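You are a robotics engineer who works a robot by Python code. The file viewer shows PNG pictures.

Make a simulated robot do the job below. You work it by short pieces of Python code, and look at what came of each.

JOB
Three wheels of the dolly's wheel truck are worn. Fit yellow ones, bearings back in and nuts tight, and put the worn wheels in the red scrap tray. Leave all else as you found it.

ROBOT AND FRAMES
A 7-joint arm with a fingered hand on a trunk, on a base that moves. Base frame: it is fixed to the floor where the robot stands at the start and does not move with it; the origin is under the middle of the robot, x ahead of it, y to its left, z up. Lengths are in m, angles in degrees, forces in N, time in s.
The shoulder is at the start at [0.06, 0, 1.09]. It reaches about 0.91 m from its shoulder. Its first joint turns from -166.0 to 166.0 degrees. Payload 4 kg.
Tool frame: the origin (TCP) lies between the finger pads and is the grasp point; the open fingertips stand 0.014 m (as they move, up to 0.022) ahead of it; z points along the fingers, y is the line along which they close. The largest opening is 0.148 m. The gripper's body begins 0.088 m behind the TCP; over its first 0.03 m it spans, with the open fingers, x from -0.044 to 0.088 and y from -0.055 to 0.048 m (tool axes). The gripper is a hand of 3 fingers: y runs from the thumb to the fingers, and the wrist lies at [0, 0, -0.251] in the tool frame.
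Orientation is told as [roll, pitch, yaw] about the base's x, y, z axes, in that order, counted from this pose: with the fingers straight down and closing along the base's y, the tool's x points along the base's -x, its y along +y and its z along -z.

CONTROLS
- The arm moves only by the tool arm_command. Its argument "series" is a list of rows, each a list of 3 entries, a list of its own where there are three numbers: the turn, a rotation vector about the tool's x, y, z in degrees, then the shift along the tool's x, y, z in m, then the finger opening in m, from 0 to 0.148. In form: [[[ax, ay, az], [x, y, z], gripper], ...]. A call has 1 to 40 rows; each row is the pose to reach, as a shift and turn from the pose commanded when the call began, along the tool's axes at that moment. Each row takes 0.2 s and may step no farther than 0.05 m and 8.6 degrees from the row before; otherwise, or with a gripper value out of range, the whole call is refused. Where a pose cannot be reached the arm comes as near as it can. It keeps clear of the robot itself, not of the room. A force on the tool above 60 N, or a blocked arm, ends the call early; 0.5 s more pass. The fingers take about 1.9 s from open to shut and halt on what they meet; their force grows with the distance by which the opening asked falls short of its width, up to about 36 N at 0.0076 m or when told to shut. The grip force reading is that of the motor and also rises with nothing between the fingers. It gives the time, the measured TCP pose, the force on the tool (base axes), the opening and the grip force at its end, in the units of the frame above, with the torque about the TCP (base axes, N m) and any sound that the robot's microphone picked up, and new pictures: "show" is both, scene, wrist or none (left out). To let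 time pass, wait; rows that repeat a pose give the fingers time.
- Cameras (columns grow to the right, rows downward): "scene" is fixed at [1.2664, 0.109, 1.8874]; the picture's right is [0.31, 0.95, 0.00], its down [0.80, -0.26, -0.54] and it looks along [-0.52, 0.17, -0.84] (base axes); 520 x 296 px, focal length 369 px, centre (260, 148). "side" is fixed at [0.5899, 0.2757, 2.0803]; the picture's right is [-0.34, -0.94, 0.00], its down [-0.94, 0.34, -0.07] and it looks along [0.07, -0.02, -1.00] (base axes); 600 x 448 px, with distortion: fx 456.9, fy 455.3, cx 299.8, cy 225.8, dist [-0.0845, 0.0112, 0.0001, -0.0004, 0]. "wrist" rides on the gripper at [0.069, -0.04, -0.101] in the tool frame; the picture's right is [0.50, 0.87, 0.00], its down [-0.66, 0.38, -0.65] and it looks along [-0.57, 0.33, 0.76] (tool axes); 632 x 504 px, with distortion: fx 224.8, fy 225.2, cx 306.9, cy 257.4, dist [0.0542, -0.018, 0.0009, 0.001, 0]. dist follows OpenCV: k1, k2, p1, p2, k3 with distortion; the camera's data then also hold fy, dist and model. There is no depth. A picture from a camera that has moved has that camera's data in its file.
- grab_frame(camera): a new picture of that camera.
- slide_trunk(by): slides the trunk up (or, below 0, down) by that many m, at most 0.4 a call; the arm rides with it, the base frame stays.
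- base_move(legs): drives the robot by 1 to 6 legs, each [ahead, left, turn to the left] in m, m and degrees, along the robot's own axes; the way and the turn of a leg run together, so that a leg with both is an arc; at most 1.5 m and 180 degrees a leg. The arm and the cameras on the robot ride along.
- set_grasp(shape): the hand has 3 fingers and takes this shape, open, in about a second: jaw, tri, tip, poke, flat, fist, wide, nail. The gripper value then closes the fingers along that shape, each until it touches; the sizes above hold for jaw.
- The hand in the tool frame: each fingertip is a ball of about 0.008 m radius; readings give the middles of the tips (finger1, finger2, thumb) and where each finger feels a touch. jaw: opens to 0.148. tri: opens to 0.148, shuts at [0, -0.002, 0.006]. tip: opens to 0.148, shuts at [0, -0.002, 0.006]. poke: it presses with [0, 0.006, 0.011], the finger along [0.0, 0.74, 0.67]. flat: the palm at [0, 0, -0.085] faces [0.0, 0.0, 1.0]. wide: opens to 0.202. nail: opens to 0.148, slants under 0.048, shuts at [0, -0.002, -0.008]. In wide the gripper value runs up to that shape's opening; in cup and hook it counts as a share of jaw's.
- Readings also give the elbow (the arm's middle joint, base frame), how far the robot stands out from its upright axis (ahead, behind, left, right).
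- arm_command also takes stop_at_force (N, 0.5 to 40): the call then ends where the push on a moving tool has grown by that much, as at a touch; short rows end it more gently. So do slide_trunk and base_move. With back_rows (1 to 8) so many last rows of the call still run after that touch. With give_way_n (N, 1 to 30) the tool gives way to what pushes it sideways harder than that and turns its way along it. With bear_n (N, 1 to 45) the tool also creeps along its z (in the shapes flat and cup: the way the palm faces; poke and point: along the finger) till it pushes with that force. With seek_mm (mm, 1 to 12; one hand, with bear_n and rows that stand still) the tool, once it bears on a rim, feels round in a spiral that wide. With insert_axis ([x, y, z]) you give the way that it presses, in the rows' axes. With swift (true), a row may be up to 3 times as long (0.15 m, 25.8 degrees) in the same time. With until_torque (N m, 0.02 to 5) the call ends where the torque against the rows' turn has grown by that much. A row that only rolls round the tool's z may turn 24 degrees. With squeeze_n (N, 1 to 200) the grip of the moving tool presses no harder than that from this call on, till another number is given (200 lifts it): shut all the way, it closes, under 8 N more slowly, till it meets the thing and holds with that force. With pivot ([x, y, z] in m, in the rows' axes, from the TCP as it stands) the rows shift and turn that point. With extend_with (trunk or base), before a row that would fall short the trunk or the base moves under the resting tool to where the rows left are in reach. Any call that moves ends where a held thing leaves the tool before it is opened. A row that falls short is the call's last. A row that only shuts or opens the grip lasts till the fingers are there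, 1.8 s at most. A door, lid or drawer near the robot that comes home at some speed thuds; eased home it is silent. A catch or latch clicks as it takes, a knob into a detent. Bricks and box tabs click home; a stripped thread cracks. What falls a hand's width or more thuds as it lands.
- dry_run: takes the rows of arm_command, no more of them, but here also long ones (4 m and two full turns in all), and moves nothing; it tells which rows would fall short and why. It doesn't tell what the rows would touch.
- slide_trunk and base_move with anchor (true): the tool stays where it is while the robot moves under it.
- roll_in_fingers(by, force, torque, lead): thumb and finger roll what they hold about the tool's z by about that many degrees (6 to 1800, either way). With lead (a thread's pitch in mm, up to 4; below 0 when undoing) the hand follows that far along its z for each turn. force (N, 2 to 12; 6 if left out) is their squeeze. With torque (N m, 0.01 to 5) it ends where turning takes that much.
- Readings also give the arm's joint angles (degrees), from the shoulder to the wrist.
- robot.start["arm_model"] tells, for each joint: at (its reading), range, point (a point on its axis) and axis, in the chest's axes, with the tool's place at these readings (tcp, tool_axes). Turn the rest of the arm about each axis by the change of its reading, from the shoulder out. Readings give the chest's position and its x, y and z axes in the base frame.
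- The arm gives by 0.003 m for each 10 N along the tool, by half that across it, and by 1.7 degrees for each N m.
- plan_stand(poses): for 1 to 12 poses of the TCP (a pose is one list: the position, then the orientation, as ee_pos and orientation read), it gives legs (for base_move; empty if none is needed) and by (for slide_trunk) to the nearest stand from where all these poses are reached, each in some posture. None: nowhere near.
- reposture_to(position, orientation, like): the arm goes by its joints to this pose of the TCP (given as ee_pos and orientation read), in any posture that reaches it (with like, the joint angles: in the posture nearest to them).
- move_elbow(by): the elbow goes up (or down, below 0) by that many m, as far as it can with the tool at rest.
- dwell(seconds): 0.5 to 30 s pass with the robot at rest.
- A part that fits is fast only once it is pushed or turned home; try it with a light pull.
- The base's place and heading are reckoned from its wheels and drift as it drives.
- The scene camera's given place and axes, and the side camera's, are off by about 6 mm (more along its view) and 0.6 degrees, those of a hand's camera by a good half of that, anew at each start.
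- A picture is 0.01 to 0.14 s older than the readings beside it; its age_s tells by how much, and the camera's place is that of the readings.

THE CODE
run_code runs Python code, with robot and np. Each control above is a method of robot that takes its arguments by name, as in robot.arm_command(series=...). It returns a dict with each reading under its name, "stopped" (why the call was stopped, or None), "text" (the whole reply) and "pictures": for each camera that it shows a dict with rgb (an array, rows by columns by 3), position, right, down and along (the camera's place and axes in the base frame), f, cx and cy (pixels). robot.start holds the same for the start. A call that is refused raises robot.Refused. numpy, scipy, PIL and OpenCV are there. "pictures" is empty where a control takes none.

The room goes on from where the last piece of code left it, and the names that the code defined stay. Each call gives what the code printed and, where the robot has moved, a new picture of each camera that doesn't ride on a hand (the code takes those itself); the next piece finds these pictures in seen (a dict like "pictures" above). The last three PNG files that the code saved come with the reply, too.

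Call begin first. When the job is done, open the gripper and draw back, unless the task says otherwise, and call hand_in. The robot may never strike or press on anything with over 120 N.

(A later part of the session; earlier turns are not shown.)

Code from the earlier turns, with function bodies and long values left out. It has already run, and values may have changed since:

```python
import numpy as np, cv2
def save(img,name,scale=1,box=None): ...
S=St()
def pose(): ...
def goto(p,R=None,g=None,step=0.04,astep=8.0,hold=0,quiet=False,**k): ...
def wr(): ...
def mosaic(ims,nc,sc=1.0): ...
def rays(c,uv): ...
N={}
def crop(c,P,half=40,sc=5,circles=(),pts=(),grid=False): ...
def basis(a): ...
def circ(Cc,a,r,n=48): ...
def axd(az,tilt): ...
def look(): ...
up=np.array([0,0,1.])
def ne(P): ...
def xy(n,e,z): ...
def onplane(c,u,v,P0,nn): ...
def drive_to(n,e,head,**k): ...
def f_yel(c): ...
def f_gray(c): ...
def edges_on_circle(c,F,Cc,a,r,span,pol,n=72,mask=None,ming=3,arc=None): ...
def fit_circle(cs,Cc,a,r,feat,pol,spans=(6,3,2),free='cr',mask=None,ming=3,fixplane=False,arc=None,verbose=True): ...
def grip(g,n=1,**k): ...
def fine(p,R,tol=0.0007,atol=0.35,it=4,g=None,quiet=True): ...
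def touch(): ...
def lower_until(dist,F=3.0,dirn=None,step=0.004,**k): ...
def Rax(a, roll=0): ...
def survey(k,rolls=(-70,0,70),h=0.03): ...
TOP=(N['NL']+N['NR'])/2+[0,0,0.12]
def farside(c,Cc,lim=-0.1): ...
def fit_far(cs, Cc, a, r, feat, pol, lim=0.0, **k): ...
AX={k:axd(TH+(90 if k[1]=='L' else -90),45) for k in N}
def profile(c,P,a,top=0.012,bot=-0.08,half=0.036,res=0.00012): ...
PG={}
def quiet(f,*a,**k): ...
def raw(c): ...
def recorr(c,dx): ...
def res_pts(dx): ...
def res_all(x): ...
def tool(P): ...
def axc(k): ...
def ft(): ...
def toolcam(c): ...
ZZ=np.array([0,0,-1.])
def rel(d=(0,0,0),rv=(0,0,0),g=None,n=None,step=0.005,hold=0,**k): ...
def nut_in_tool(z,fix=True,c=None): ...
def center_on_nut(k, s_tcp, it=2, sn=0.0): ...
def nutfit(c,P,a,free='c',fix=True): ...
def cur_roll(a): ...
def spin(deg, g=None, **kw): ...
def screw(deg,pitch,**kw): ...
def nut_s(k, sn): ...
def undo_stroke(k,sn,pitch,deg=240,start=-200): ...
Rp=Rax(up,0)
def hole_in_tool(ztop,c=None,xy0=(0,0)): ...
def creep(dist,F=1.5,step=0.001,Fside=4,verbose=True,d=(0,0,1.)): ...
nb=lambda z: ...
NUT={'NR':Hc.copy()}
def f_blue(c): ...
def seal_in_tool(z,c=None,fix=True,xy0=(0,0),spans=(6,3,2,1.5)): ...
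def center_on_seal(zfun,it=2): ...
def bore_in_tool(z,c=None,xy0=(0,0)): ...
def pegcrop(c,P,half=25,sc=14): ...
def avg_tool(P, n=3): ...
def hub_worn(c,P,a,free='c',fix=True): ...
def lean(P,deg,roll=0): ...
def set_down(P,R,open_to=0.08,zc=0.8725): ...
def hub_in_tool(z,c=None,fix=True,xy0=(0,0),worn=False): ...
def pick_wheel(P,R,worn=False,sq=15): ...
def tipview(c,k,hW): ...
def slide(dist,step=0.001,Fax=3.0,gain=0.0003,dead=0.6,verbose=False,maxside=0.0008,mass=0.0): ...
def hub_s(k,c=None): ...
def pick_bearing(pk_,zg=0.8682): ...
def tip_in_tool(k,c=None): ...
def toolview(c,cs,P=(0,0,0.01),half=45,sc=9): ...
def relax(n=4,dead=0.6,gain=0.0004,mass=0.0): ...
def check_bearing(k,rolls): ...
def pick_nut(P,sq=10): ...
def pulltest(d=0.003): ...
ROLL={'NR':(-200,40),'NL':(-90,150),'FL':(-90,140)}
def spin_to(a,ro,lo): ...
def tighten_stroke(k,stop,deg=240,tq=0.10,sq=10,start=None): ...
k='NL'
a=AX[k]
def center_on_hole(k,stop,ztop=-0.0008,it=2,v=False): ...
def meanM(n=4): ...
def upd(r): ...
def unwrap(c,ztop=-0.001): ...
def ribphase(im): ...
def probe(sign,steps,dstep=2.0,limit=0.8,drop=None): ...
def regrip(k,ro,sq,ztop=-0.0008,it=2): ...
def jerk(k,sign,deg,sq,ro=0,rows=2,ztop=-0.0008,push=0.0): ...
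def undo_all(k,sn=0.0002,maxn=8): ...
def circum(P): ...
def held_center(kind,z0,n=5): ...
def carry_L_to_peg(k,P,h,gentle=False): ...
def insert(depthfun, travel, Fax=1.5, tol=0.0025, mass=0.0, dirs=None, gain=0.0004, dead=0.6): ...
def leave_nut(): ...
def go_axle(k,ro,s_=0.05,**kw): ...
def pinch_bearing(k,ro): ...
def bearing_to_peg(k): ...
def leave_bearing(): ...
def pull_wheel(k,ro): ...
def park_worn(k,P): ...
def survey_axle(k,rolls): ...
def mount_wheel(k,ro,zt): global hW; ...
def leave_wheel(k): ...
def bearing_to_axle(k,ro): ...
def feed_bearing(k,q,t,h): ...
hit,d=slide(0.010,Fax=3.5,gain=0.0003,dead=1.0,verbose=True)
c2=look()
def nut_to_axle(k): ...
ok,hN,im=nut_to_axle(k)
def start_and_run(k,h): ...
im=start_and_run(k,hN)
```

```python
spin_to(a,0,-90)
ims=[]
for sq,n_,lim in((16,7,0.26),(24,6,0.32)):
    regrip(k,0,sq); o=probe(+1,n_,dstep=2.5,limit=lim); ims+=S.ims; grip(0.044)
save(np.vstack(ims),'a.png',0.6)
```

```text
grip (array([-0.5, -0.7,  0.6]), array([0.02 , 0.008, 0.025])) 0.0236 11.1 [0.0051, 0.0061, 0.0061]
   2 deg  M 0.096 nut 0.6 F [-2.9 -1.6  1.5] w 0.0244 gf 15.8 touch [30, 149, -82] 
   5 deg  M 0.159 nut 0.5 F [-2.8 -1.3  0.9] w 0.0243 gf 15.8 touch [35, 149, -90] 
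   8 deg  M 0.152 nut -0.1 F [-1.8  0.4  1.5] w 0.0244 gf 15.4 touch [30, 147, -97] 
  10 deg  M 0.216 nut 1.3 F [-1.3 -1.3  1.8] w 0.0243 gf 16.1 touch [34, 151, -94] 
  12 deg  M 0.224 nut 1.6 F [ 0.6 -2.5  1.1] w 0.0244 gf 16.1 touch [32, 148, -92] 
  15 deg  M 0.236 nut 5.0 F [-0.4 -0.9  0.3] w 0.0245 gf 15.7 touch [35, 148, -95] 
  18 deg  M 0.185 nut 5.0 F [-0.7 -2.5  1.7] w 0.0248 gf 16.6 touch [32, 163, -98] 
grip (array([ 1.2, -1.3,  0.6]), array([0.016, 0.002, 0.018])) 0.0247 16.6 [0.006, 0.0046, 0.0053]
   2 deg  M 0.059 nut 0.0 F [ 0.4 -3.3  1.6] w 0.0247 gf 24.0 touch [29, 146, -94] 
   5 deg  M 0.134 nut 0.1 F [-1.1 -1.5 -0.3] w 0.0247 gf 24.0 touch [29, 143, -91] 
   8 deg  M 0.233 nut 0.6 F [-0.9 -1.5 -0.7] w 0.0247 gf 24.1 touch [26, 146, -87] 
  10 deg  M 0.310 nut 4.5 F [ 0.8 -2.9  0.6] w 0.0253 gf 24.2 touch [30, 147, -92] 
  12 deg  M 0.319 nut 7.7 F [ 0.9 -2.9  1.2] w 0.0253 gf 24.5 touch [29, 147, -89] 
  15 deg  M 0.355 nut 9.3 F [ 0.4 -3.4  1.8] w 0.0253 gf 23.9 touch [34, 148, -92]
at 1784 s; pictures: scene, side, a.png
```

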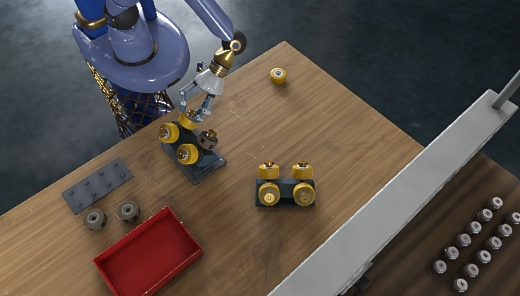

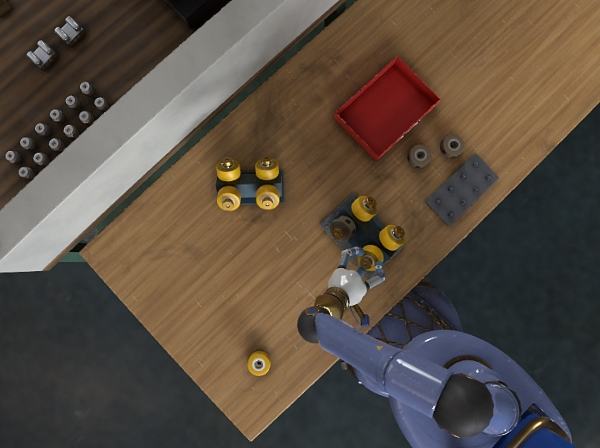

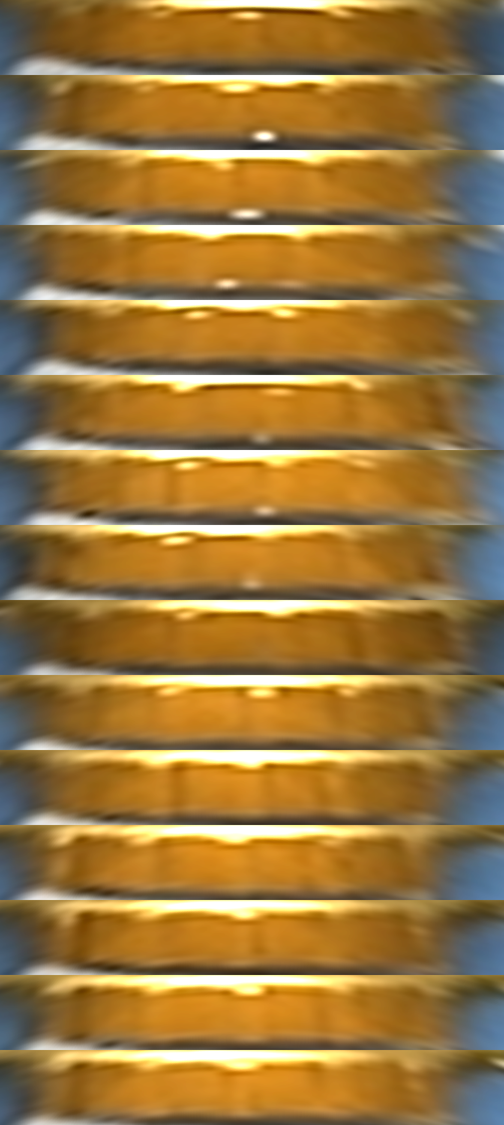

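```python
rel([0,0,-0.02],step=0.007); goto(N['NL']+a*0.05,Rax(a,0),quiet=True)
k='FL';a=AX[k]
goto(N[k]+a*0.05,Rax(a,0),quiet=True); goto(N[k]+a*0.012,Rax(a,0),step=0.015,quiet=True,hold=2); center_on_hole(k,0.0015,it=2,v=True)
ims=[]
regrip(k,0,24); o=probe(-1,6,dstep=2.5,limit=0.36,drop=0.08); ims+=S.ims; grip(0.044)
save(np.vstack(ims),'a.png',0.6)
```

```text
hole [ 2.9 -1.9 10.5] 0.0043 [ 2.5  0.9 12. ]
  hole [-2.2  2.  -0.1] 0.0044 [-0.7  1.9  1.4]
grip (array([-0.4, -0.4,  0.1]), array([-0.045, -0.018,  0.009])) 0.0243 17.0 [0.006, 0.0058, 0.0051]
   2 deg  M 0.108 nut 0.0 F [ 0.6 -2.   0.5] w 0.0241 gf 24.3 touch [32, 148, -93] 
   5 deg  M 0.196 nut -0.1 F [ 1.  -2.9  0.8] w 0.0241 gf 23.8 touch [35, 148, -94] 
   8 deg  M 0.249 nut 1.0 F [ 1.7 -2.6  0.8] w 0.0242 gf 24.2 touch [34, 141, -92] 
  10 deg  M 0.216 nut 1.0 F [ 0.4 -0.4 -0.2] w 0.0242 gf 23.9 touch [32, 145, -90] 
  12 deg  M 0.202 nut 0.8 F [-0.3  0.9 -0.3] w 0.0244 gf 23.6 touch [34, 147, -86] 
  15 deg  M 0.221 nut -0.5 F [-2.2 -1.2  1.3] w 0.0247 gf 23.5 touch [16, 148, -85]
at 1806 s; pictures: scene, side, a.png
```

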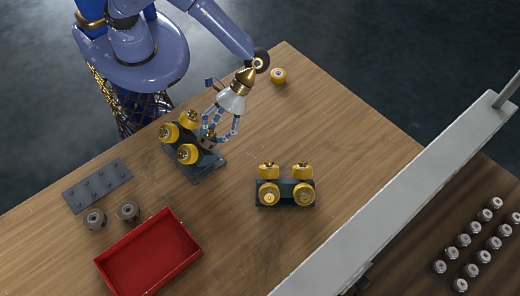

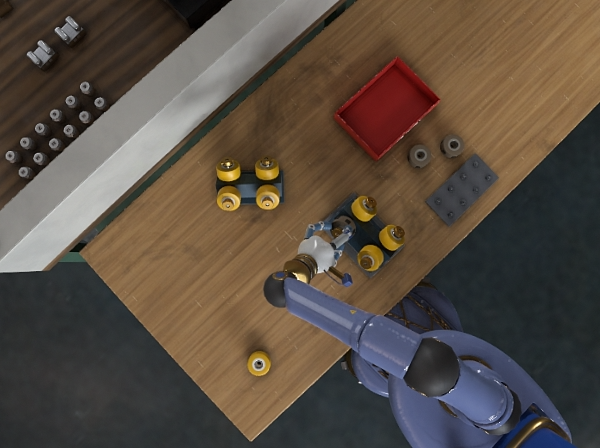

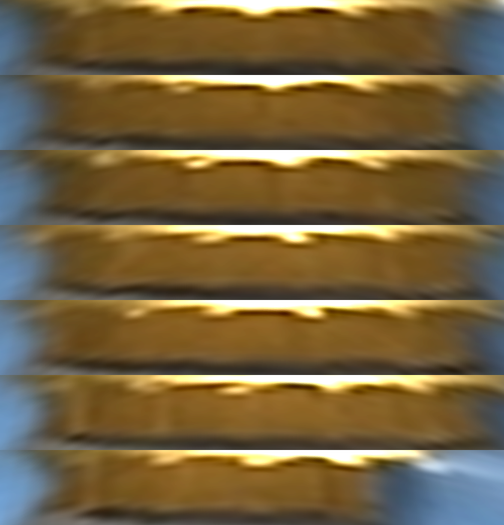

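```python
ims=[]
regrip(k,0,200,ztop=-0.0005); rel(n=1,hold=4); print(S.r['grasp_force'],ft()); o=probe(-1,5,dstep=2,limit=0.5,drop=0.08); ims+=S.ims; grip(0.044)
save(np.vstack(ims),'a.png',0.6)
```

```text
grip (array([ 0.1, -2.3,  1.7]), array([0.033, 0.005, 0.036])) 0.0245 35.9 [0.0046, 0.0051, 0.0057]
35.9 (array([ 0.6, -2.6,  2. ]), array([-0.011,  0.008,  0.069]))
   2 deg  M 0.130 nut 0.4 F [-1.5 -1.8  2.1] w 0.0246 gf 35.8 touch [33, 148, -90] 
   4 deg  M 0.203 nut 0.4 F [-1.1 -1.8  1.9] w 0.0249 gf 36.5 touch [34, 150, -98] 
   6 deg  M 0.285 nut 0.4 F [ 1.3 -2.2  1. ] w 0.0249 gf 35.9 touch [35, 150, -97] 
   8 deg  M 0.279 nut 3.0 F [ 1.3 -2.3  1.3] w 0.0249 gf 36.1 touch [32, 148, -94] 
  10 deg  M 0.302 nut 5.6 F [-0.3 -2.2  2.1] w 0.025 gf 36.2 touch [28, 153, -94]
at 1822 s; pictures: scene, side, a.png
```

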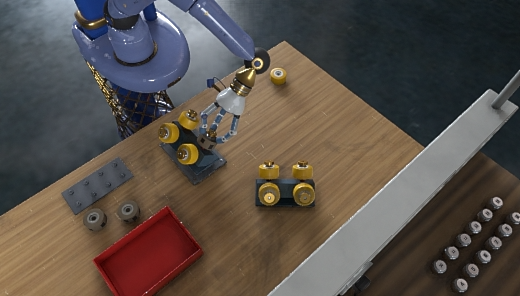

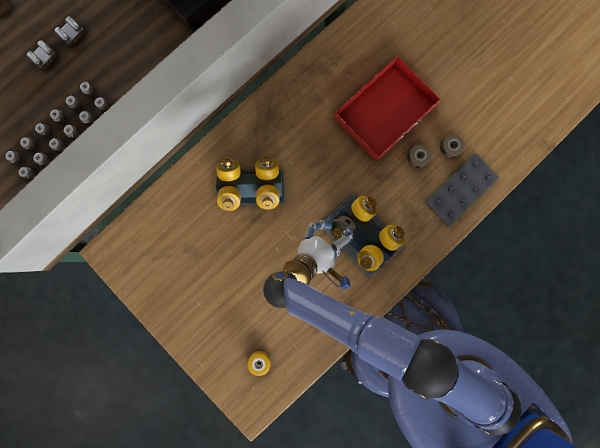

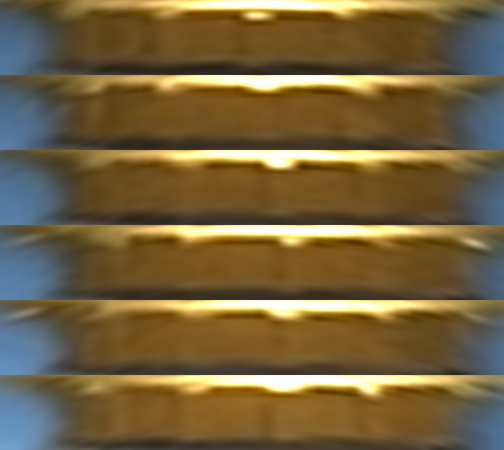

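```python
ims=[]
for sq,n_,ds in((200,5,2),(28,6,2),(18,7,2.5)):
    regrip(k,0,sq,ztop=-0.0005); rel(n=1,hold=4); o=probe(-1,n_,dstep=ds,limit=0.5,drop=0.08); ims+=S.ims; grip(0.044)
    if o[-1]<0.1: break
save(np.vstack(ims),'a.png',0.5)
```

```text
grip (array([-0.4, -2.3,  2.1]), array([-0.027, -0.036, -0.026])) 0.0253 36.1 [0.0047, 0.0047, 0.005]
   2 deg  M 0.009 nut 0.2 F [-0.2 -2.7  1.6] w 0.0254 gf 36.1 touch [36, 150, -90] 
   4 deg  M 0.108 nut 0.4 F [-0.7 -1.7  2.4] w 0.025 gf 35.7 touch [36, 152, -93] 
   6 deg  M 0.221 nut 0.6 F [-0.6 -2.   1.6] w 0.0253 gf 36.0 touch [40, 149, -87] 
   8 deg  M 0.310 nut 1.2 F [-0.7 -2.1  1.9] w 0.0254 gf 35.7 touch [40, 148, -88] 
  10 deg  M -0.033 nut 2.3 F [-4.3 -2.   3.5] w 0.0244 gf 36.3 touch [21, 138, -83]
at 1839 s; pictures: scene, side, a.png
```

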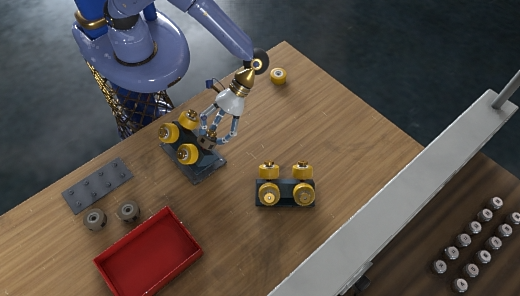

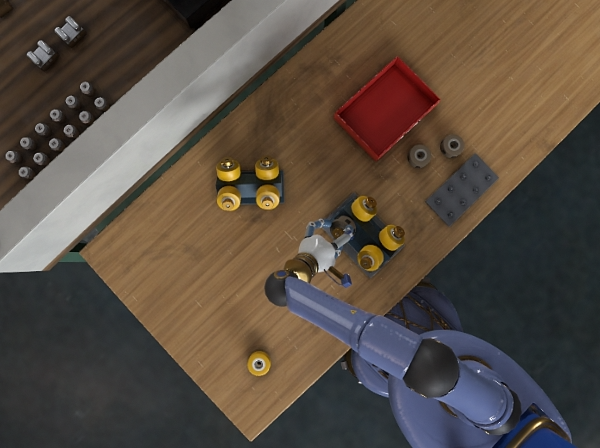

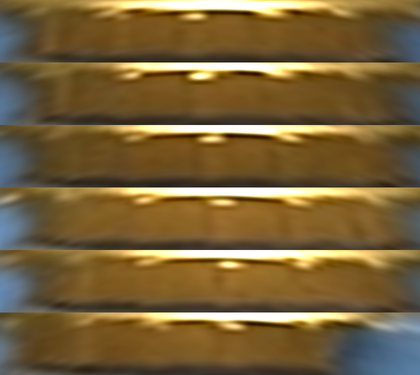

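```python
regrip(k,0,12); o=probe(-1,7,dstep=3,limit=0.22)
if np.mean(o[-3:])<0.08:
    tot=undo_all(k); print(tot,touch())
save(toolview(wr(),[],(0,0,0.003),55,6),'a.png')
```

```text
grip (array([0.3, 0. , 0.1]), array([-0.022, -0.016,  0.011])) 0.0248 8.0 [0.0052, 0.0061, 0.0057]
   3 deg  M 0.055 nut 0.3 F [ 0.3 -0.3 -0. ] w 0.0254 gf 11.7 touch [29, 150, -88] 
   6 deg  M 0.154 nut 0.5 F [ 1.  -0.4 -0.2] w 0.0257 gf 12.1 touch [26, 152, -92] 
   9 deg  M 0.159 nut 1.0 F [ 0.5 -0.   0.1] w 0.0253 gf 11.7 touch [31, 147, -85] 
  12 deg  M 0.160 nut 4.2 F [-0.1 -1.3  0. ] w 0.0253 gf 12.4 touch [27, 147, -91] 
  15 deg  M 0.107 nut 8.8 F [-0.4 -2.2 -0.4] w 0.0253 gf 12.3 touch [27, 146, -90] 
  18 deg  M 0.039 nut 13.1 F [-0.  -2.   0.6] w 0.0258 gf 12.0 touch [31, 148, -90] 
  21 deg  M 0.022 nut 15.7 F [ 1.  -3.9 -0.8] w 0.0255 gf 11.4 touch [33, 146, -91] 
230 grip [ 1.2 -0.3 -1.6] end (array([ 1.2, -0.4, -0.5]), array([-0.007, -0.002,  0.007])) 0.0222 None [1.9 0.2 1.6]
460 grip [0.  0.7 0.7] end (array([ 2. , -2.1, -1.5]), array([0.006, 0.042, 0.035])) 0.0243 None [1.2 0.2 3.1]
690 grip [ 1.2  1.2 -0.2] end (array([ 2.7, -1.2,  0.3]), array([0.017, 0.038, 0.   ])) 0.0252 None [1.3 0.2 1.7]
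920 grip [ 0.7  0.1 -0.2] end (array([-0.4, -3.6,  0.8]), array([ 0.018, -0.013, -0.002])) 0.0252 None [0.2 0.4 5.2]
  pull: F 0.8 -> 6.7 0.0242 None
1150 grip [ 0.1 -1.3 -0.6] end (array([ 0.2,  0.4, -0.1]), array([-0.01 , -0.011, -0.013])) 0.0239 None [ 1.4 -0.4  4.5]
  pull: F -0.1 -> 3.3 0.0226 None
1380 grip [-0.3  0.6  0.6] end (array([0.9, 0.2, 0.4]), array([-0.026, -0.025, -0.019])) 0.0266 None [ 0.2 -0.4  5.2]
  pull: F 0.4 -> 3.8 0.0256 None
1610 grip [-0.5  1.   1. ] end (array([ 0.3, -3.1, -0.6]), array([-0.01 ,  0.012, -0.019])) 0.0251 None [0.4 0.7 7. ]
  pull: F -0.6 -> -0.2 0.0246 None
free
1610 {'fingertips': [[0.018, 0.0101, 0.0054], [-0.0172, 0.01, 0.006], [0.0001, -0.0184, 0.0054]], 'touch': [[0.0134, 0.0076, 0.0059], [-0.0118, 0.0086, 0.0063], [-0.0005, -0.013, 0.0051]]}
at 1972 s; pictures: scene, side, a.png
```

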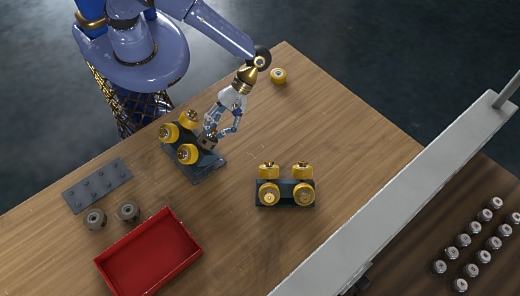

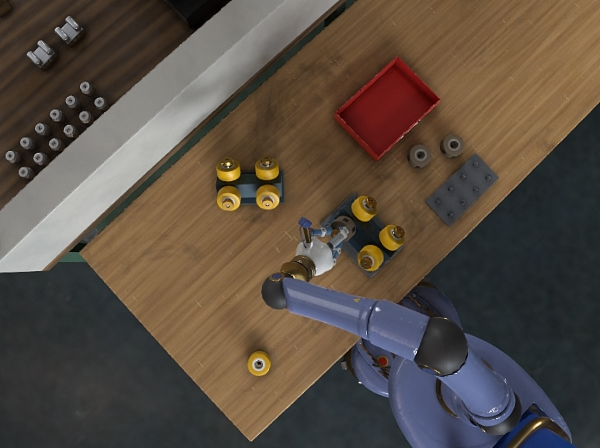

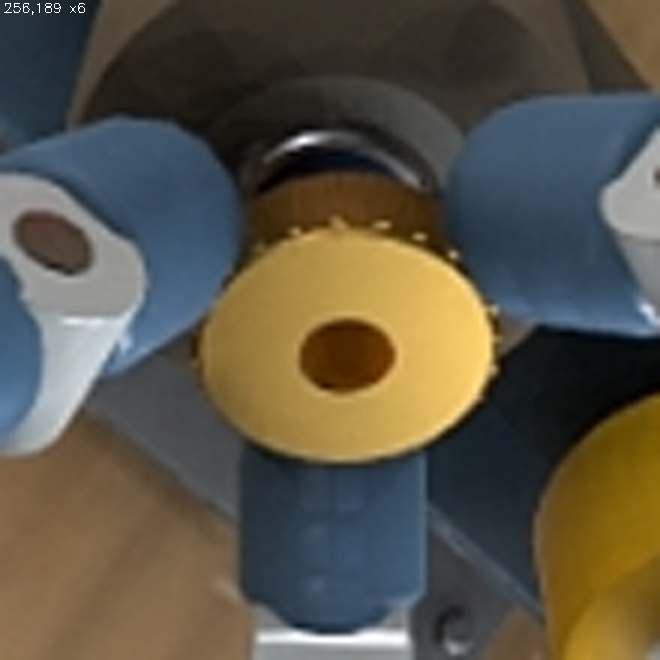

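```python
slide(-0.012,step=0.002,Fax=2.5); rel([0,0,-0.03],step=0.006)
spin_to(a,20,-90)
carry_L_to_peg(k,PG['B1'],hN); hN=held_center('nut',0.0)
goto(PG['B1']+[0,0,0.042]-Rp@np.r_[hN[:2],0],Rp,step=0.02,quiet=True)
c=look();print(tool(PG['B1']),hN)
save(mosaic([crop(c,PG['B1'],70,5),pegcrop(c,PG['B1'])],2),'a.png')
```

```text
slide -12.0 mm hit False [(-0.3, -0.3, 0.3), (-0.2, -0.5, 0.0), (-0.1, -0.4, -0.0), (-0.6, -0.4, 0.4)] w 0.0245
touch centre [0.5 2.3] camera [0.1 1.9 0. ] dz -0.1
[-0.001   0.001   0.0445] [ 0.0002  0.0019 -0.0001]
at 1990 s; pictures: scene, side, a.png
```

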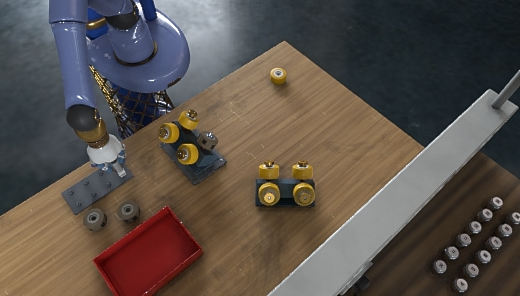

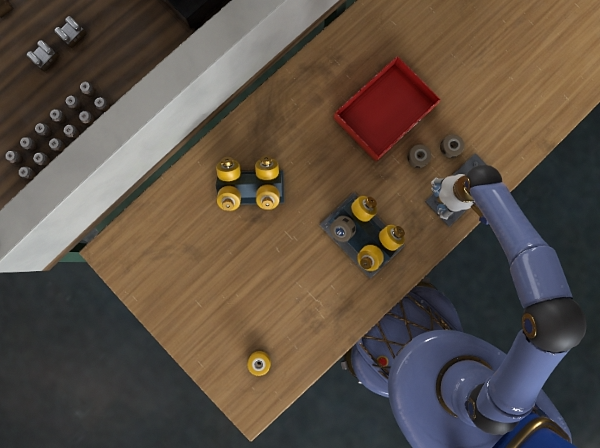

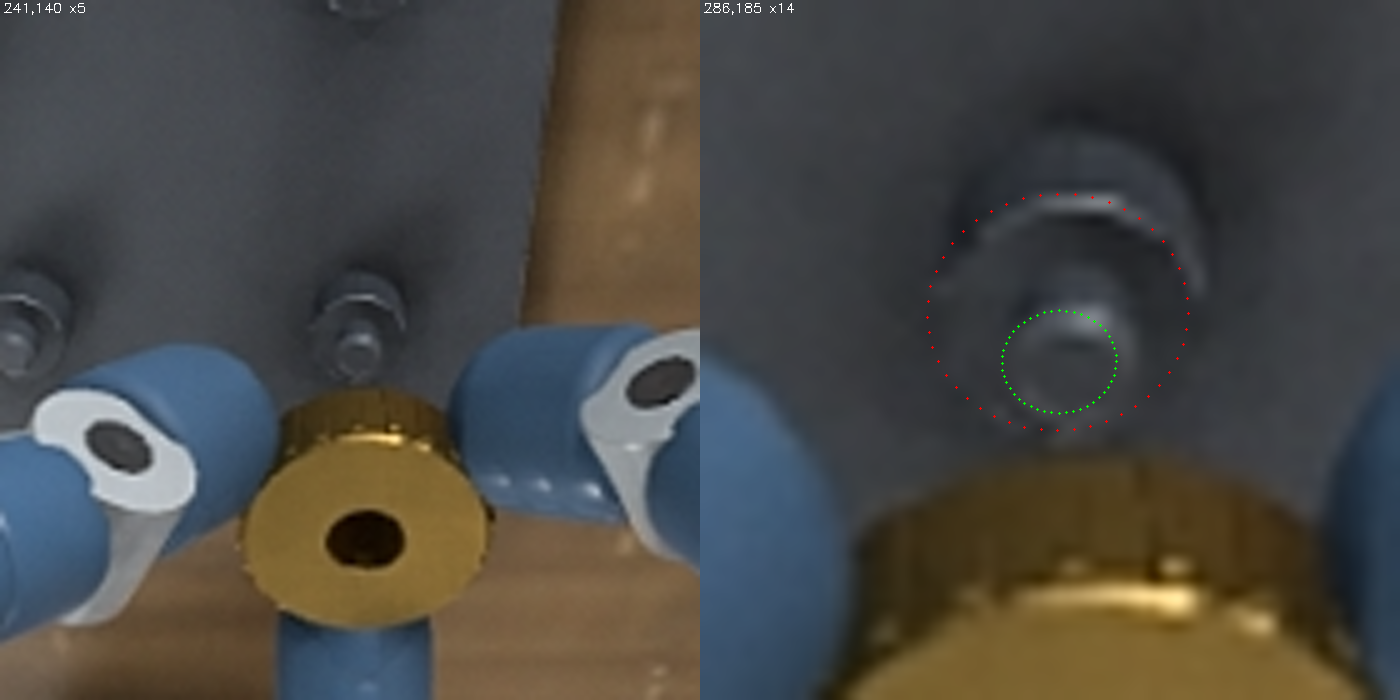

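```python
rel([-0.001,-0.0001,0.027],step=0.004,hold=3); print(tool(PG['B1']))
ok=insert(lambda:pose()[0][2]-0.877,0.014); print(ok)
c=look(); save(crop(c,PG['B1'],50,6),'a.png')
if ok:
    c0=leave_nut(); go_axle(k,30)
    save(pinch_bearing(k,30),'b.png')
```

```text
[0.0011 0.0034 0.0154]
slide 6.0 mm hit True [(0.4, 0.2, -0.2), (0.2, 0.6, 0.3), (0.0, 0.3, 0.5), (0.5, 0.3, -2.1)] w 0.0256
  try 0 left 0.6 mm
True
nut on peg (array([-0.0011,  0.0013,  0.0268]), np.float64(0.004578911259759659)) [-0.      0.0017  0.0268]
seal [ 0.0014 -0.0009  0.0235] [ 0.0005 -0.0013  0.0235]
seal in tool [0.7 0.4 7.1] [ 1.8 -0.3  5.2]
seal in tool [-0.7 -0.4  1.3] [ 0.5 -1.1 -0.7]
creep 5 steps, hit True [(0.9635, 0.4, 0.0, -0.1), (0.9633, 0.3, -0.4, -0.0), (0.9629, -0.3, -0.1, 0.3), (0.9628, -0.0, 0.0, -0.6), (0.962, -0.2, -0.4, -2.8)]
(array([  1. ,  -0. , -15.2]), 0.27) {'fingertips': [[0.0207, 0.0114, -0.008], [-0.022, 0.0126, -0.009], [-0.0005, -0.0248, -0.0079]], 'touch': [[0.0168, 0.012, 0.0], [-0.0178, 0.0107, -0.001], [0.0001, -0.026, 0.0007]]}
seal in tool [-0.7  1.  -1.2] [ 1.7 -0.7 -5.3]
seal in tool [-0.1 -0.8 -1.2] [ 2.4 -2.4 -5.2]
seal in tool [ 0.9  0.  -1.2] [ 2.8 -1.2 -4.4]
(array([-0. ,  0.3, -2.2]), array([0.026, 0.021, 0.036])) (array([ -0.6,   0.5, -15.6]), 0.2)
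(array([ 0.1,  0.4, -3.3]), array([ 0.002, -0.044,  0.001])) (array([  0.1,  -0.3, -15.1]), 0.18) 0.016 5.1 {'fingertips': [[0.0136, 0.0083, -0.008], [-0.0136, 0.0076, -0.0078], [0.0006, -0.018, -0.008]], 'touch': [[0.0099, 0.0057, -0.001], [-0.0103, 0.0066, -0.0005], [-0.0005, -0.0117, -0.0013]]}
slide -7.0 mm hit False [(-0.7, 1.0, -0.8), (-0.6, 0.8, 0.2), (0.3, 0.4, 0.3), (-0.3, 0.5, -0.2), (-0.4, 0.9, 0.2), (0.2, -0.1, -0.1), (1.1, -0.2, -0.0)] w 0.0151
0.0151 {'fingertips': [[0.0145, 0.007, -0.0084], [-0.0126, 0.008, -0.008], [0.0002, -0.0173, -0.0076]], 'touch': [[0.0106, 0.0054, -0.0013], [-0.0087, 0.0048, -0.0009], [0.0009, -0.0113, 0.0001]]} (array([-0.0005, -0.0008, -0.0025]), np.float64(0.006238247215995543)) (array([-0.    , -0.0014, -0.0025]), np.float64(0.006271686737195307))
at 2033 s; pictures: scene, side, a.png, b.png
```

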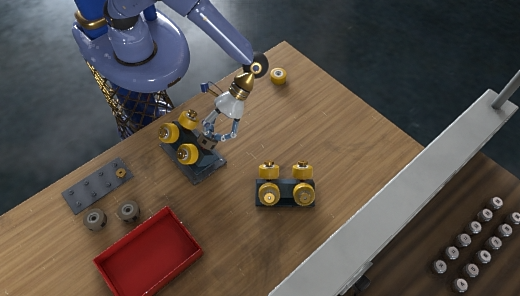

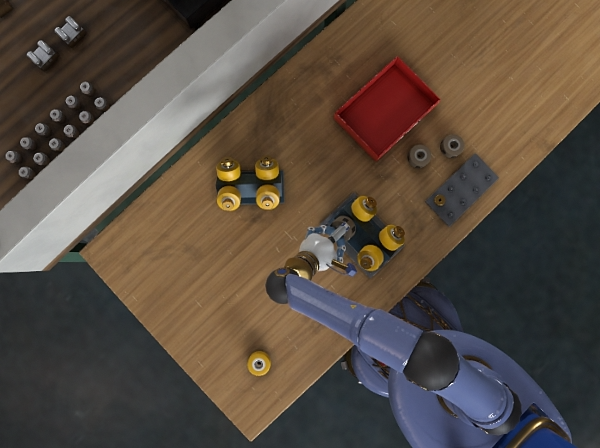

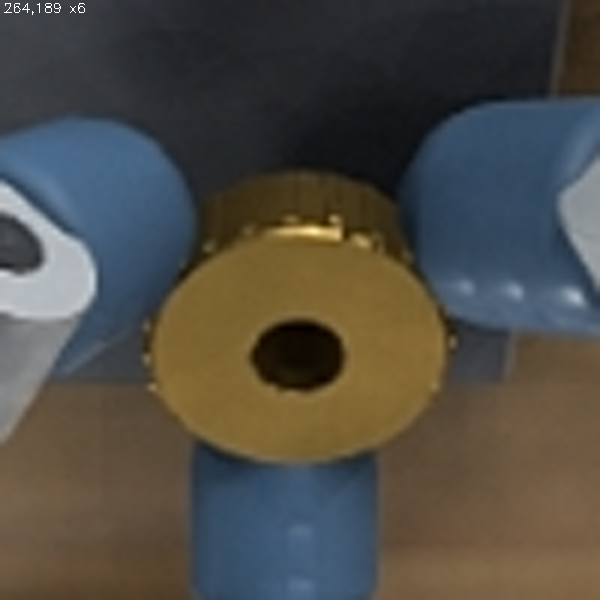

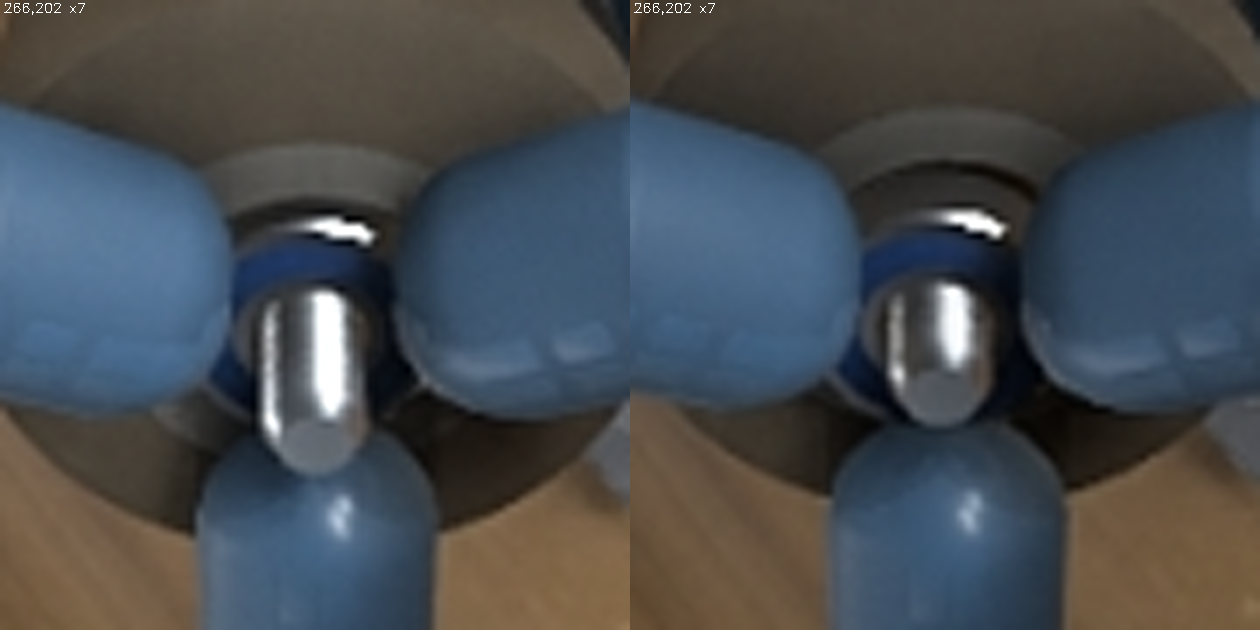

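```python
for i in range(5):
    rel(n=1,hold=4); print(S.r['width'],S.r['grasp_force'],ft()[0],S.r.get('touch'),np.round(bore_in_tool(-0.0025)[0]*1000,1))
relax(2)
hit,d=slide(-0.004,Fax=2,verbose=True); print(S.r['width'],S.r['grasp_force'],touch(),np.round(bore_in_tool(-0.0025)[0]*1000,1))
save(crop(toolcam(wr()),[0,0,0],45,7),'a.png')
```

```text
0.0151 4.5 [0.8 0.1 0.3] [[0.0096, 0.0049, -0.0004], [-0.0093, 0.0051, -0.0017], [0.0009, -0.0115, -0.0003]] [-0.  -1.4 -2.5]
0.0151 5.1 [ 1.6 -0.3  0.3] [[0.0086, 0.0048, -0.0012], [-0.0088, 0.0046, -0.0007], [0.0003, -0.0116, -0.0009]] [-0.3 -1.  -2.5]
0.0151 4.7 [ 1.5 -0.6  0.1] [[0.0084, 0.0049, -0.0007], [-0.0082, 0.005, -0.001], [0.0003, -0.0117, -0.0015]] [-0.4 -0.9 -2.5]
0.0151 5.0 [ 1.2 -0.9  0.3] [[0.0086, 0.005, -0.0007], [-0.0086, 0.005, -0.0011], [-0.0009, -0.0113, -0.0011]] [-0.4 -1.  -2.5]
0.0151 5.7 [ 1.2 -0.5  0.4] [[0.0096, 0.0053, -0.0006], [-0.0093, 0.0055, -0.0013], [-0.0001, -0.0119, -0.0005]] [-0.3 -0.9 -2.5]
relax [0.3 0.1 0.1]
slide -4.0 mm hit False [(0.6, -0.1, -0.0), (-0.1, -0.1, 0.4), (-0.0, -0.3, 0.0), (-0.8, -0.8, 0.2)] w 0.0158
0.0158 5.2 {'fingertips': [[0.0134, 0.0085, -0.0084], [-0.0126, 0.008, -0.008], [0.0011, -0.0171, -0.0082]], 'touch': [[0.0092, 0.0042, -0.0013], [-0.0089, 0.0048, -0.0015], [-0.0002, -0.0118, 0.0003]]} [-0.6 -1.3 -2.5]
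at 2043 s; pictures: scene, side, a.png
```

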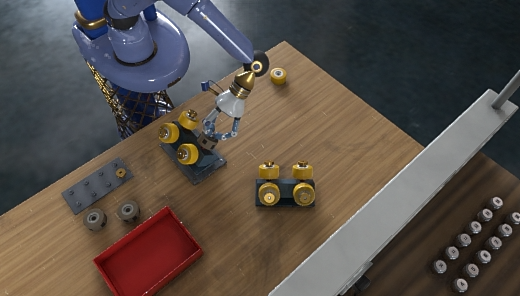

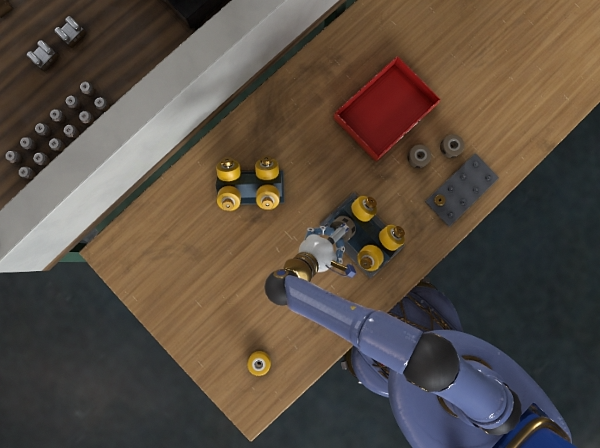

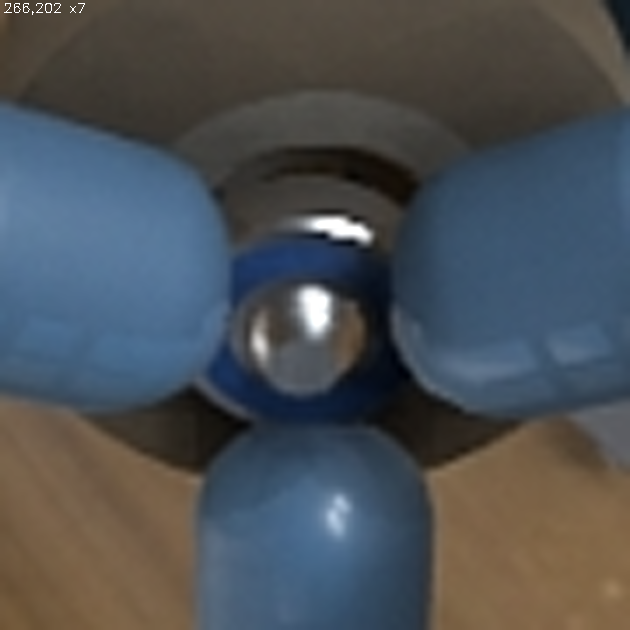

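```python
hB=bearing_to_peg(k)
```

```text
slide -16.0 mm hit False [(0.5, 0.2, -0.2), (0.0, 0.2, 0.2), (0.0, 0.3, 0.2), (0.2, 0.3, 0.1)] w 0.0153
0.0153 {'fingertips': [[0.0129, 0.0072, -0.0071], [-0.0144, 0.008, -0.0079], [0.0011, -0.0171, -0.0082]], 'touch': [[0.0093, 0.005, -0.0004], [-0.0103, 0.0053, -0.0013], [-0.0009, -0.0118, -0.0013]]}
touch centre [-0.5 -1. ] camera [-0.8 -1.6 -2.5] dz 0.0
[-0.0001 -0.0026  0.024 ] [-0.0008 -0.0016 -0.0025]
at 2071 s; pictures: scene, side, a.png
```

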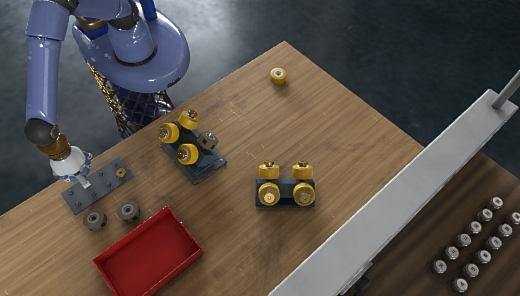

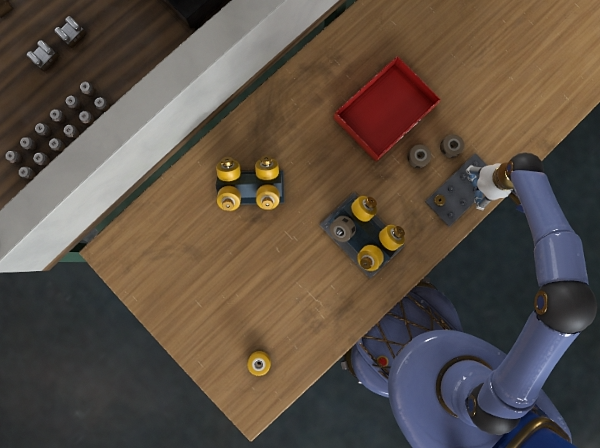

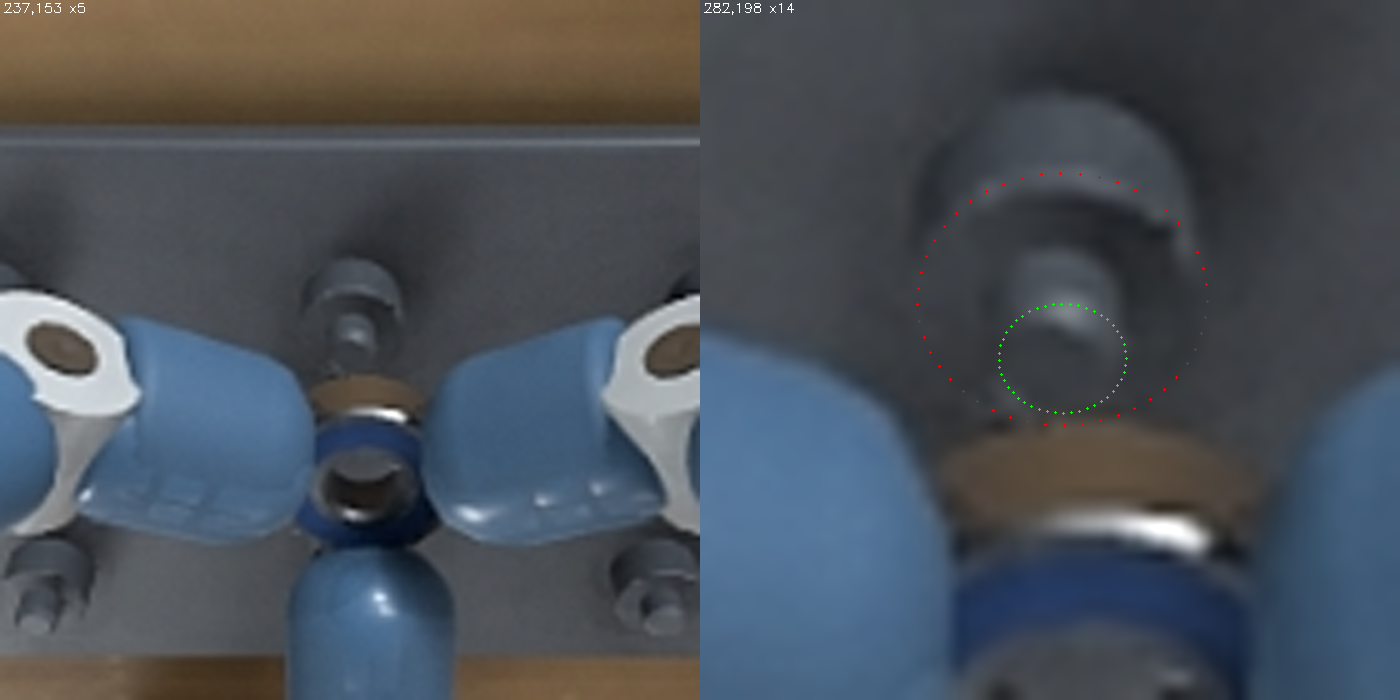

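```python
rel([0.00015,-0.0013,0.0155],step=0.004,hold=3); print(tool(PG['A3']))
ok=insert(lambda:pose()[0][2]-0.868,0.012,Fax=1.2); print(ok,touch())
c=look(); save(mosaic([crop(c,PG['A3'],70,5),pegcrop(c,PG['A3'])],2),'a.png')
```

```text
[-0.0019 -0.0012  0.0097]
slide 9.0 mm hit True [(0.2, -0.3, -0.4), (0.3, 0.1, 0.1), (0.1, 0.1, -0.4), (0.0, 0.4, -2.3)] w 0.0156
  try 0 left -0.4 mm
True {'fingertips': [[0.013, 0.0079, -0.0083], [-0.0124, 0.0077, -0.008], [0.0004, -0.0153, -0.0077]], 'touch': [[0.0077, 0.0053, -0.001], [-0.0097, 0.0049, -0.0008], [-0.0009, -0.0124, -0.0012]]}
at 2081 s; pictures: scene, side, a.png
```

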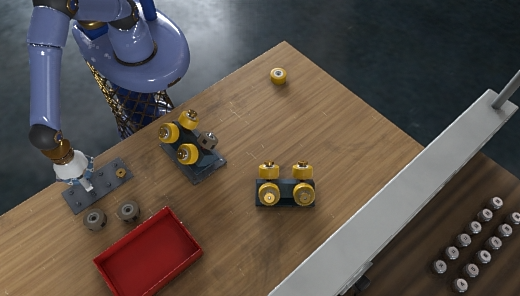

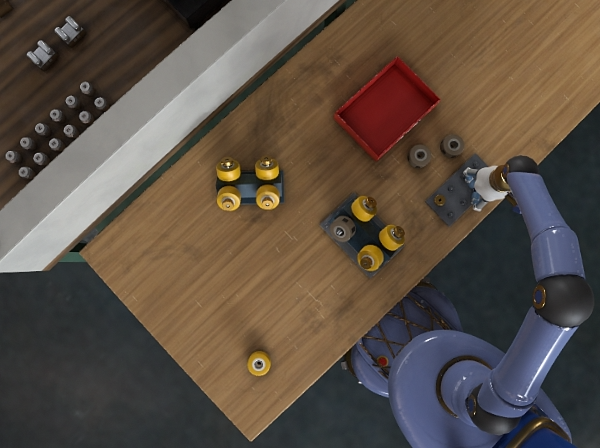

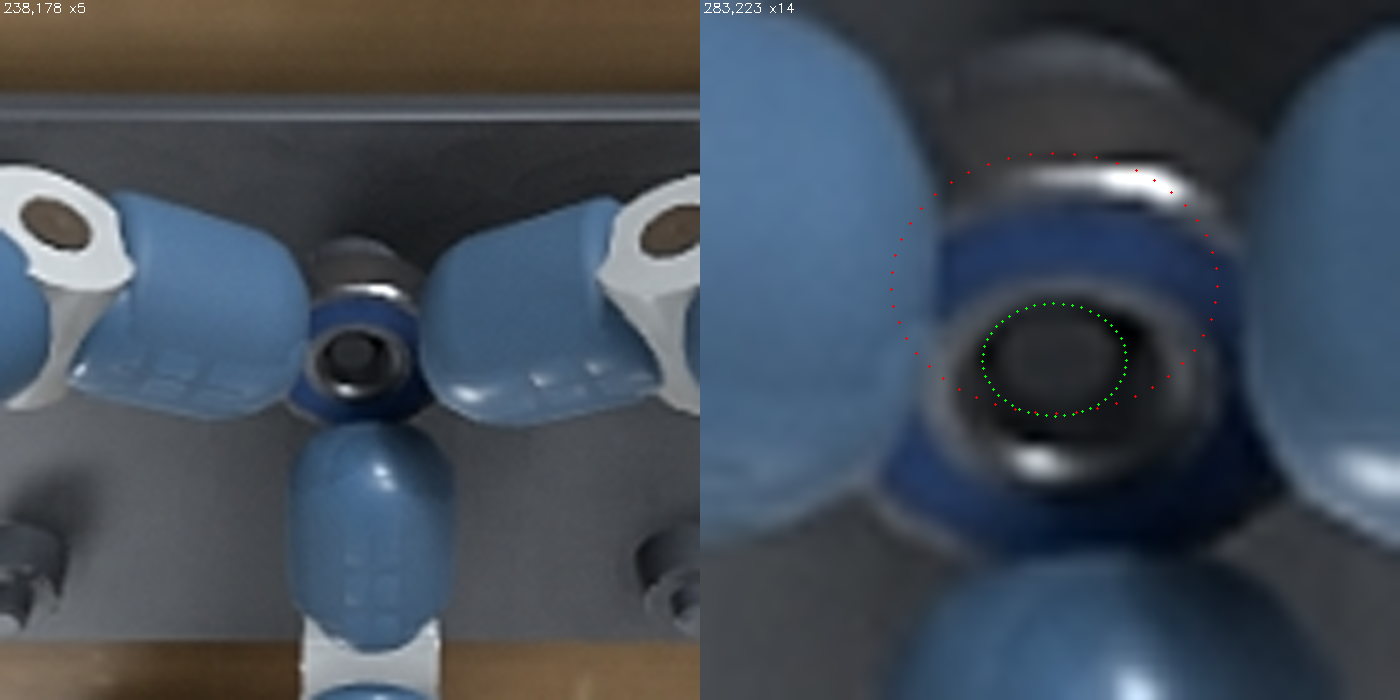

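```python
import inspect
print(pose())
```

```text
(array([ 0.5741, -0.2674,  0.8676]), array([[-0.99  ,  0.1409,  0.    ],
       [ 0.1409,  0.99  ,  0.    ],
       [ 0.    ,  0.    , -1.    ]]))
at 2081 s; pictures: none, as the robot has not moved
```

```python
c0=leave_bearing(); c1=pull_wheel(k,30)
save(mosaic([c0['rgb'],c1['rgb']],2),'a.png')
save(toolview(c1,[],(0,0,-0.012),60,6),'b.png')
```

```text
hub [ 1.9  2.5 23. ] [ 2.1  1.8 23. ]
hub [-0.9 -0.3  4.6] [-2.1 -1.2  4.6]
(array([-0.5, -1.6,  0.7]), array([ 0.056, -0.037,  0.008])) 0.0543 {'fingertips': [[0.0312, 0.0182, 0.0063], [-0.0306, 0.0182, 0.0051], [-0.0005, -0.0342, 0.0064]], 'touch': [[0.0258, 0.0159, 0.0067], [-0.026, 0.0165, 0.0051], [-0.0004, -0.0279, 0.0056]]} (array([ -0.5,   0.6, -26.6]), 0.2)
slide -8.0 mm hit False [(0.1, -1.9, 0.4), (-0.3, -0.4, 0.2), (1.0, -0.1, 0.6), (0.2, 0.1, 0.3), (0.1, -0.1, -0.1), (0.4, 0.3, -0.2), (0.0, 0.1, 0.1), (-0.1, 0.0, 0.2)] w 0.0536
slide -36.0 mm hit False [(-0.2, -0.1, 0.0), (0.2, -0.2, 0.1), (0.1, -0.4, -0.2), (0.1, 0.1, -0.1)] w 0.0535
(array([-1.2,  1.3, 19.4]), 0.2)
at 2118 s; pictures: scene, side, a.png, b.png
```

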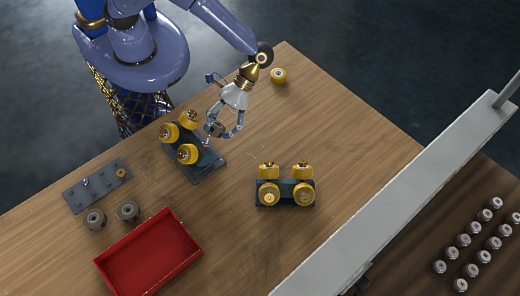

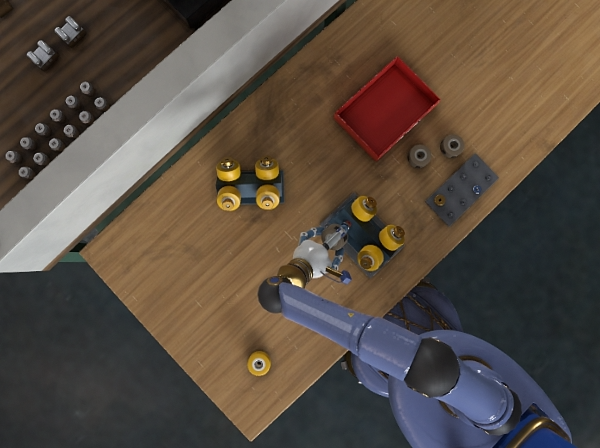

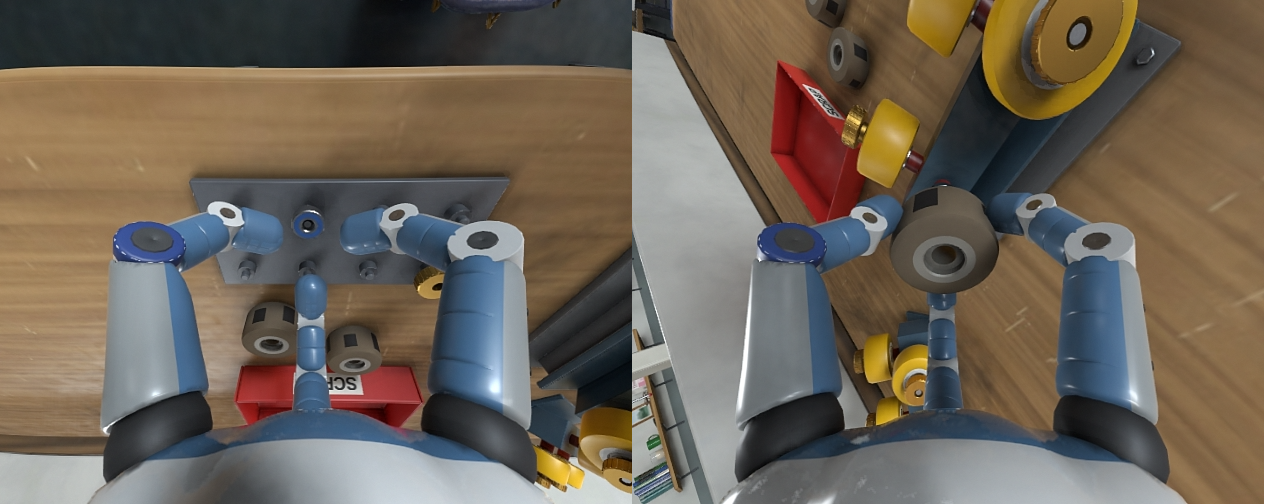

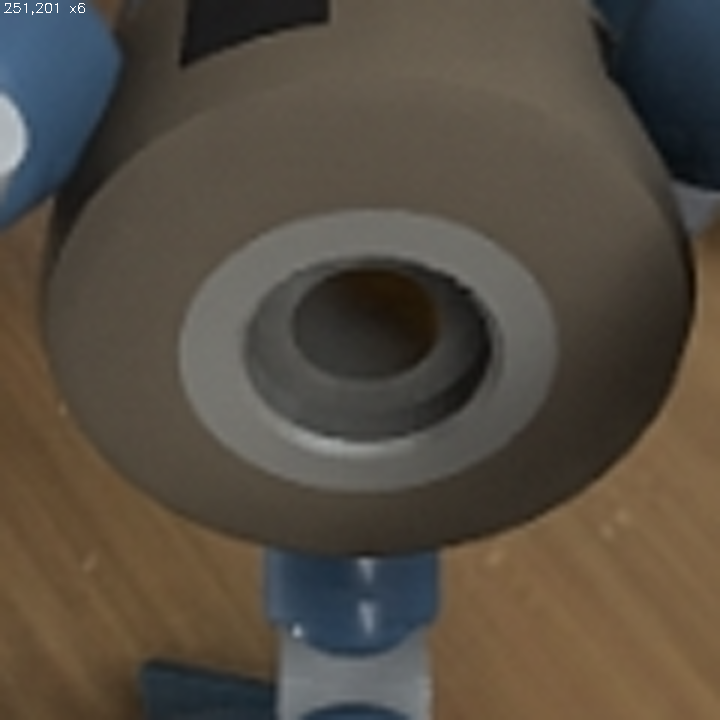

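```python
for kk in N: print(kk,np.round(ne(N[kk]),3),np.round(N[kk],3),np.round(AX[kk],2))
print({kk:np.round(ne(v),3) for kk,v in PG.items()})
print(S.r['text'][:1500])
```

```text
NR [ 0.509 -0.208  0.973] [ 0.55  -0.004  0.973] [ 0.26 -0.66  0.71]
NL [ 0.509 -0.09   0.973] [0.506 0.105 0.973] [-0.26  0.66  0.71]
FR [ 0.608 -0.208  0.972] [0.642 0.032 0.972] [ 0.26 -0.66  0.71]
FL [ 0.608 -0.09   0.973] [0.598 0.142 0.973] [-0.26  0.66  0.71]
{'A1': array([ 0.432, -0.363,  0.868]), 'A2': array([ 0.433, -0.414,  0.868]), 'A3': array([ 0.434, -0.463,  0.868]), 'B1': array([ 0.484, -0.364,  0.868]), 'B2': array([ 0.484, -0.414,  0.868]), 'B3': array([ 0.484, -0.465,  0.868])}
time_s: 2118.1
ee_pos: [0.5918, 0.1554, 0.9855]
orientation: [-45.2, 0.0, 21.7]
contact_force: [-0.2, 0.0, -0.6]
mean force: [-0.07, -0.13, -0.86]
moment: [0.02, 0.0, 0.0]
width: 0.0535
grasp_force: 11.5
shape: tri
fingertips: [[0.0304, 0.0163, 0.0045], [-0.0305, 0.0169, 0.0057], [0.0005, -0.0344, 0.006]]
touch: [[0.026, 0.0151, 0.0057], [-0.0262, 0.0148, 0.0048], [-0.0005, -0.0295, 0.006]]
joint angles: [-7.7, 42.3, 12.5, 83.6, -50.7, 81.2, -48.8]
elbow: [0.3281, 0.1171, 1.3177]
trunk travel left (down, up): [-0.527, 0.063]
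robot x, y, heading: [0.0616, -0.0506, 24.2]
stands out: [0.638, 0.351, 0.338, 0.294]
chest position: [0.0612, -0.0488, 1.0927]
chest axes: [[0.9134, 0.4072, -0.0002], [-0.4072, 0.9134, -0.0001], [0.0001, 0.0002, 1.0]]
at 2118 s; pictures: none, as the robot has not moved
```

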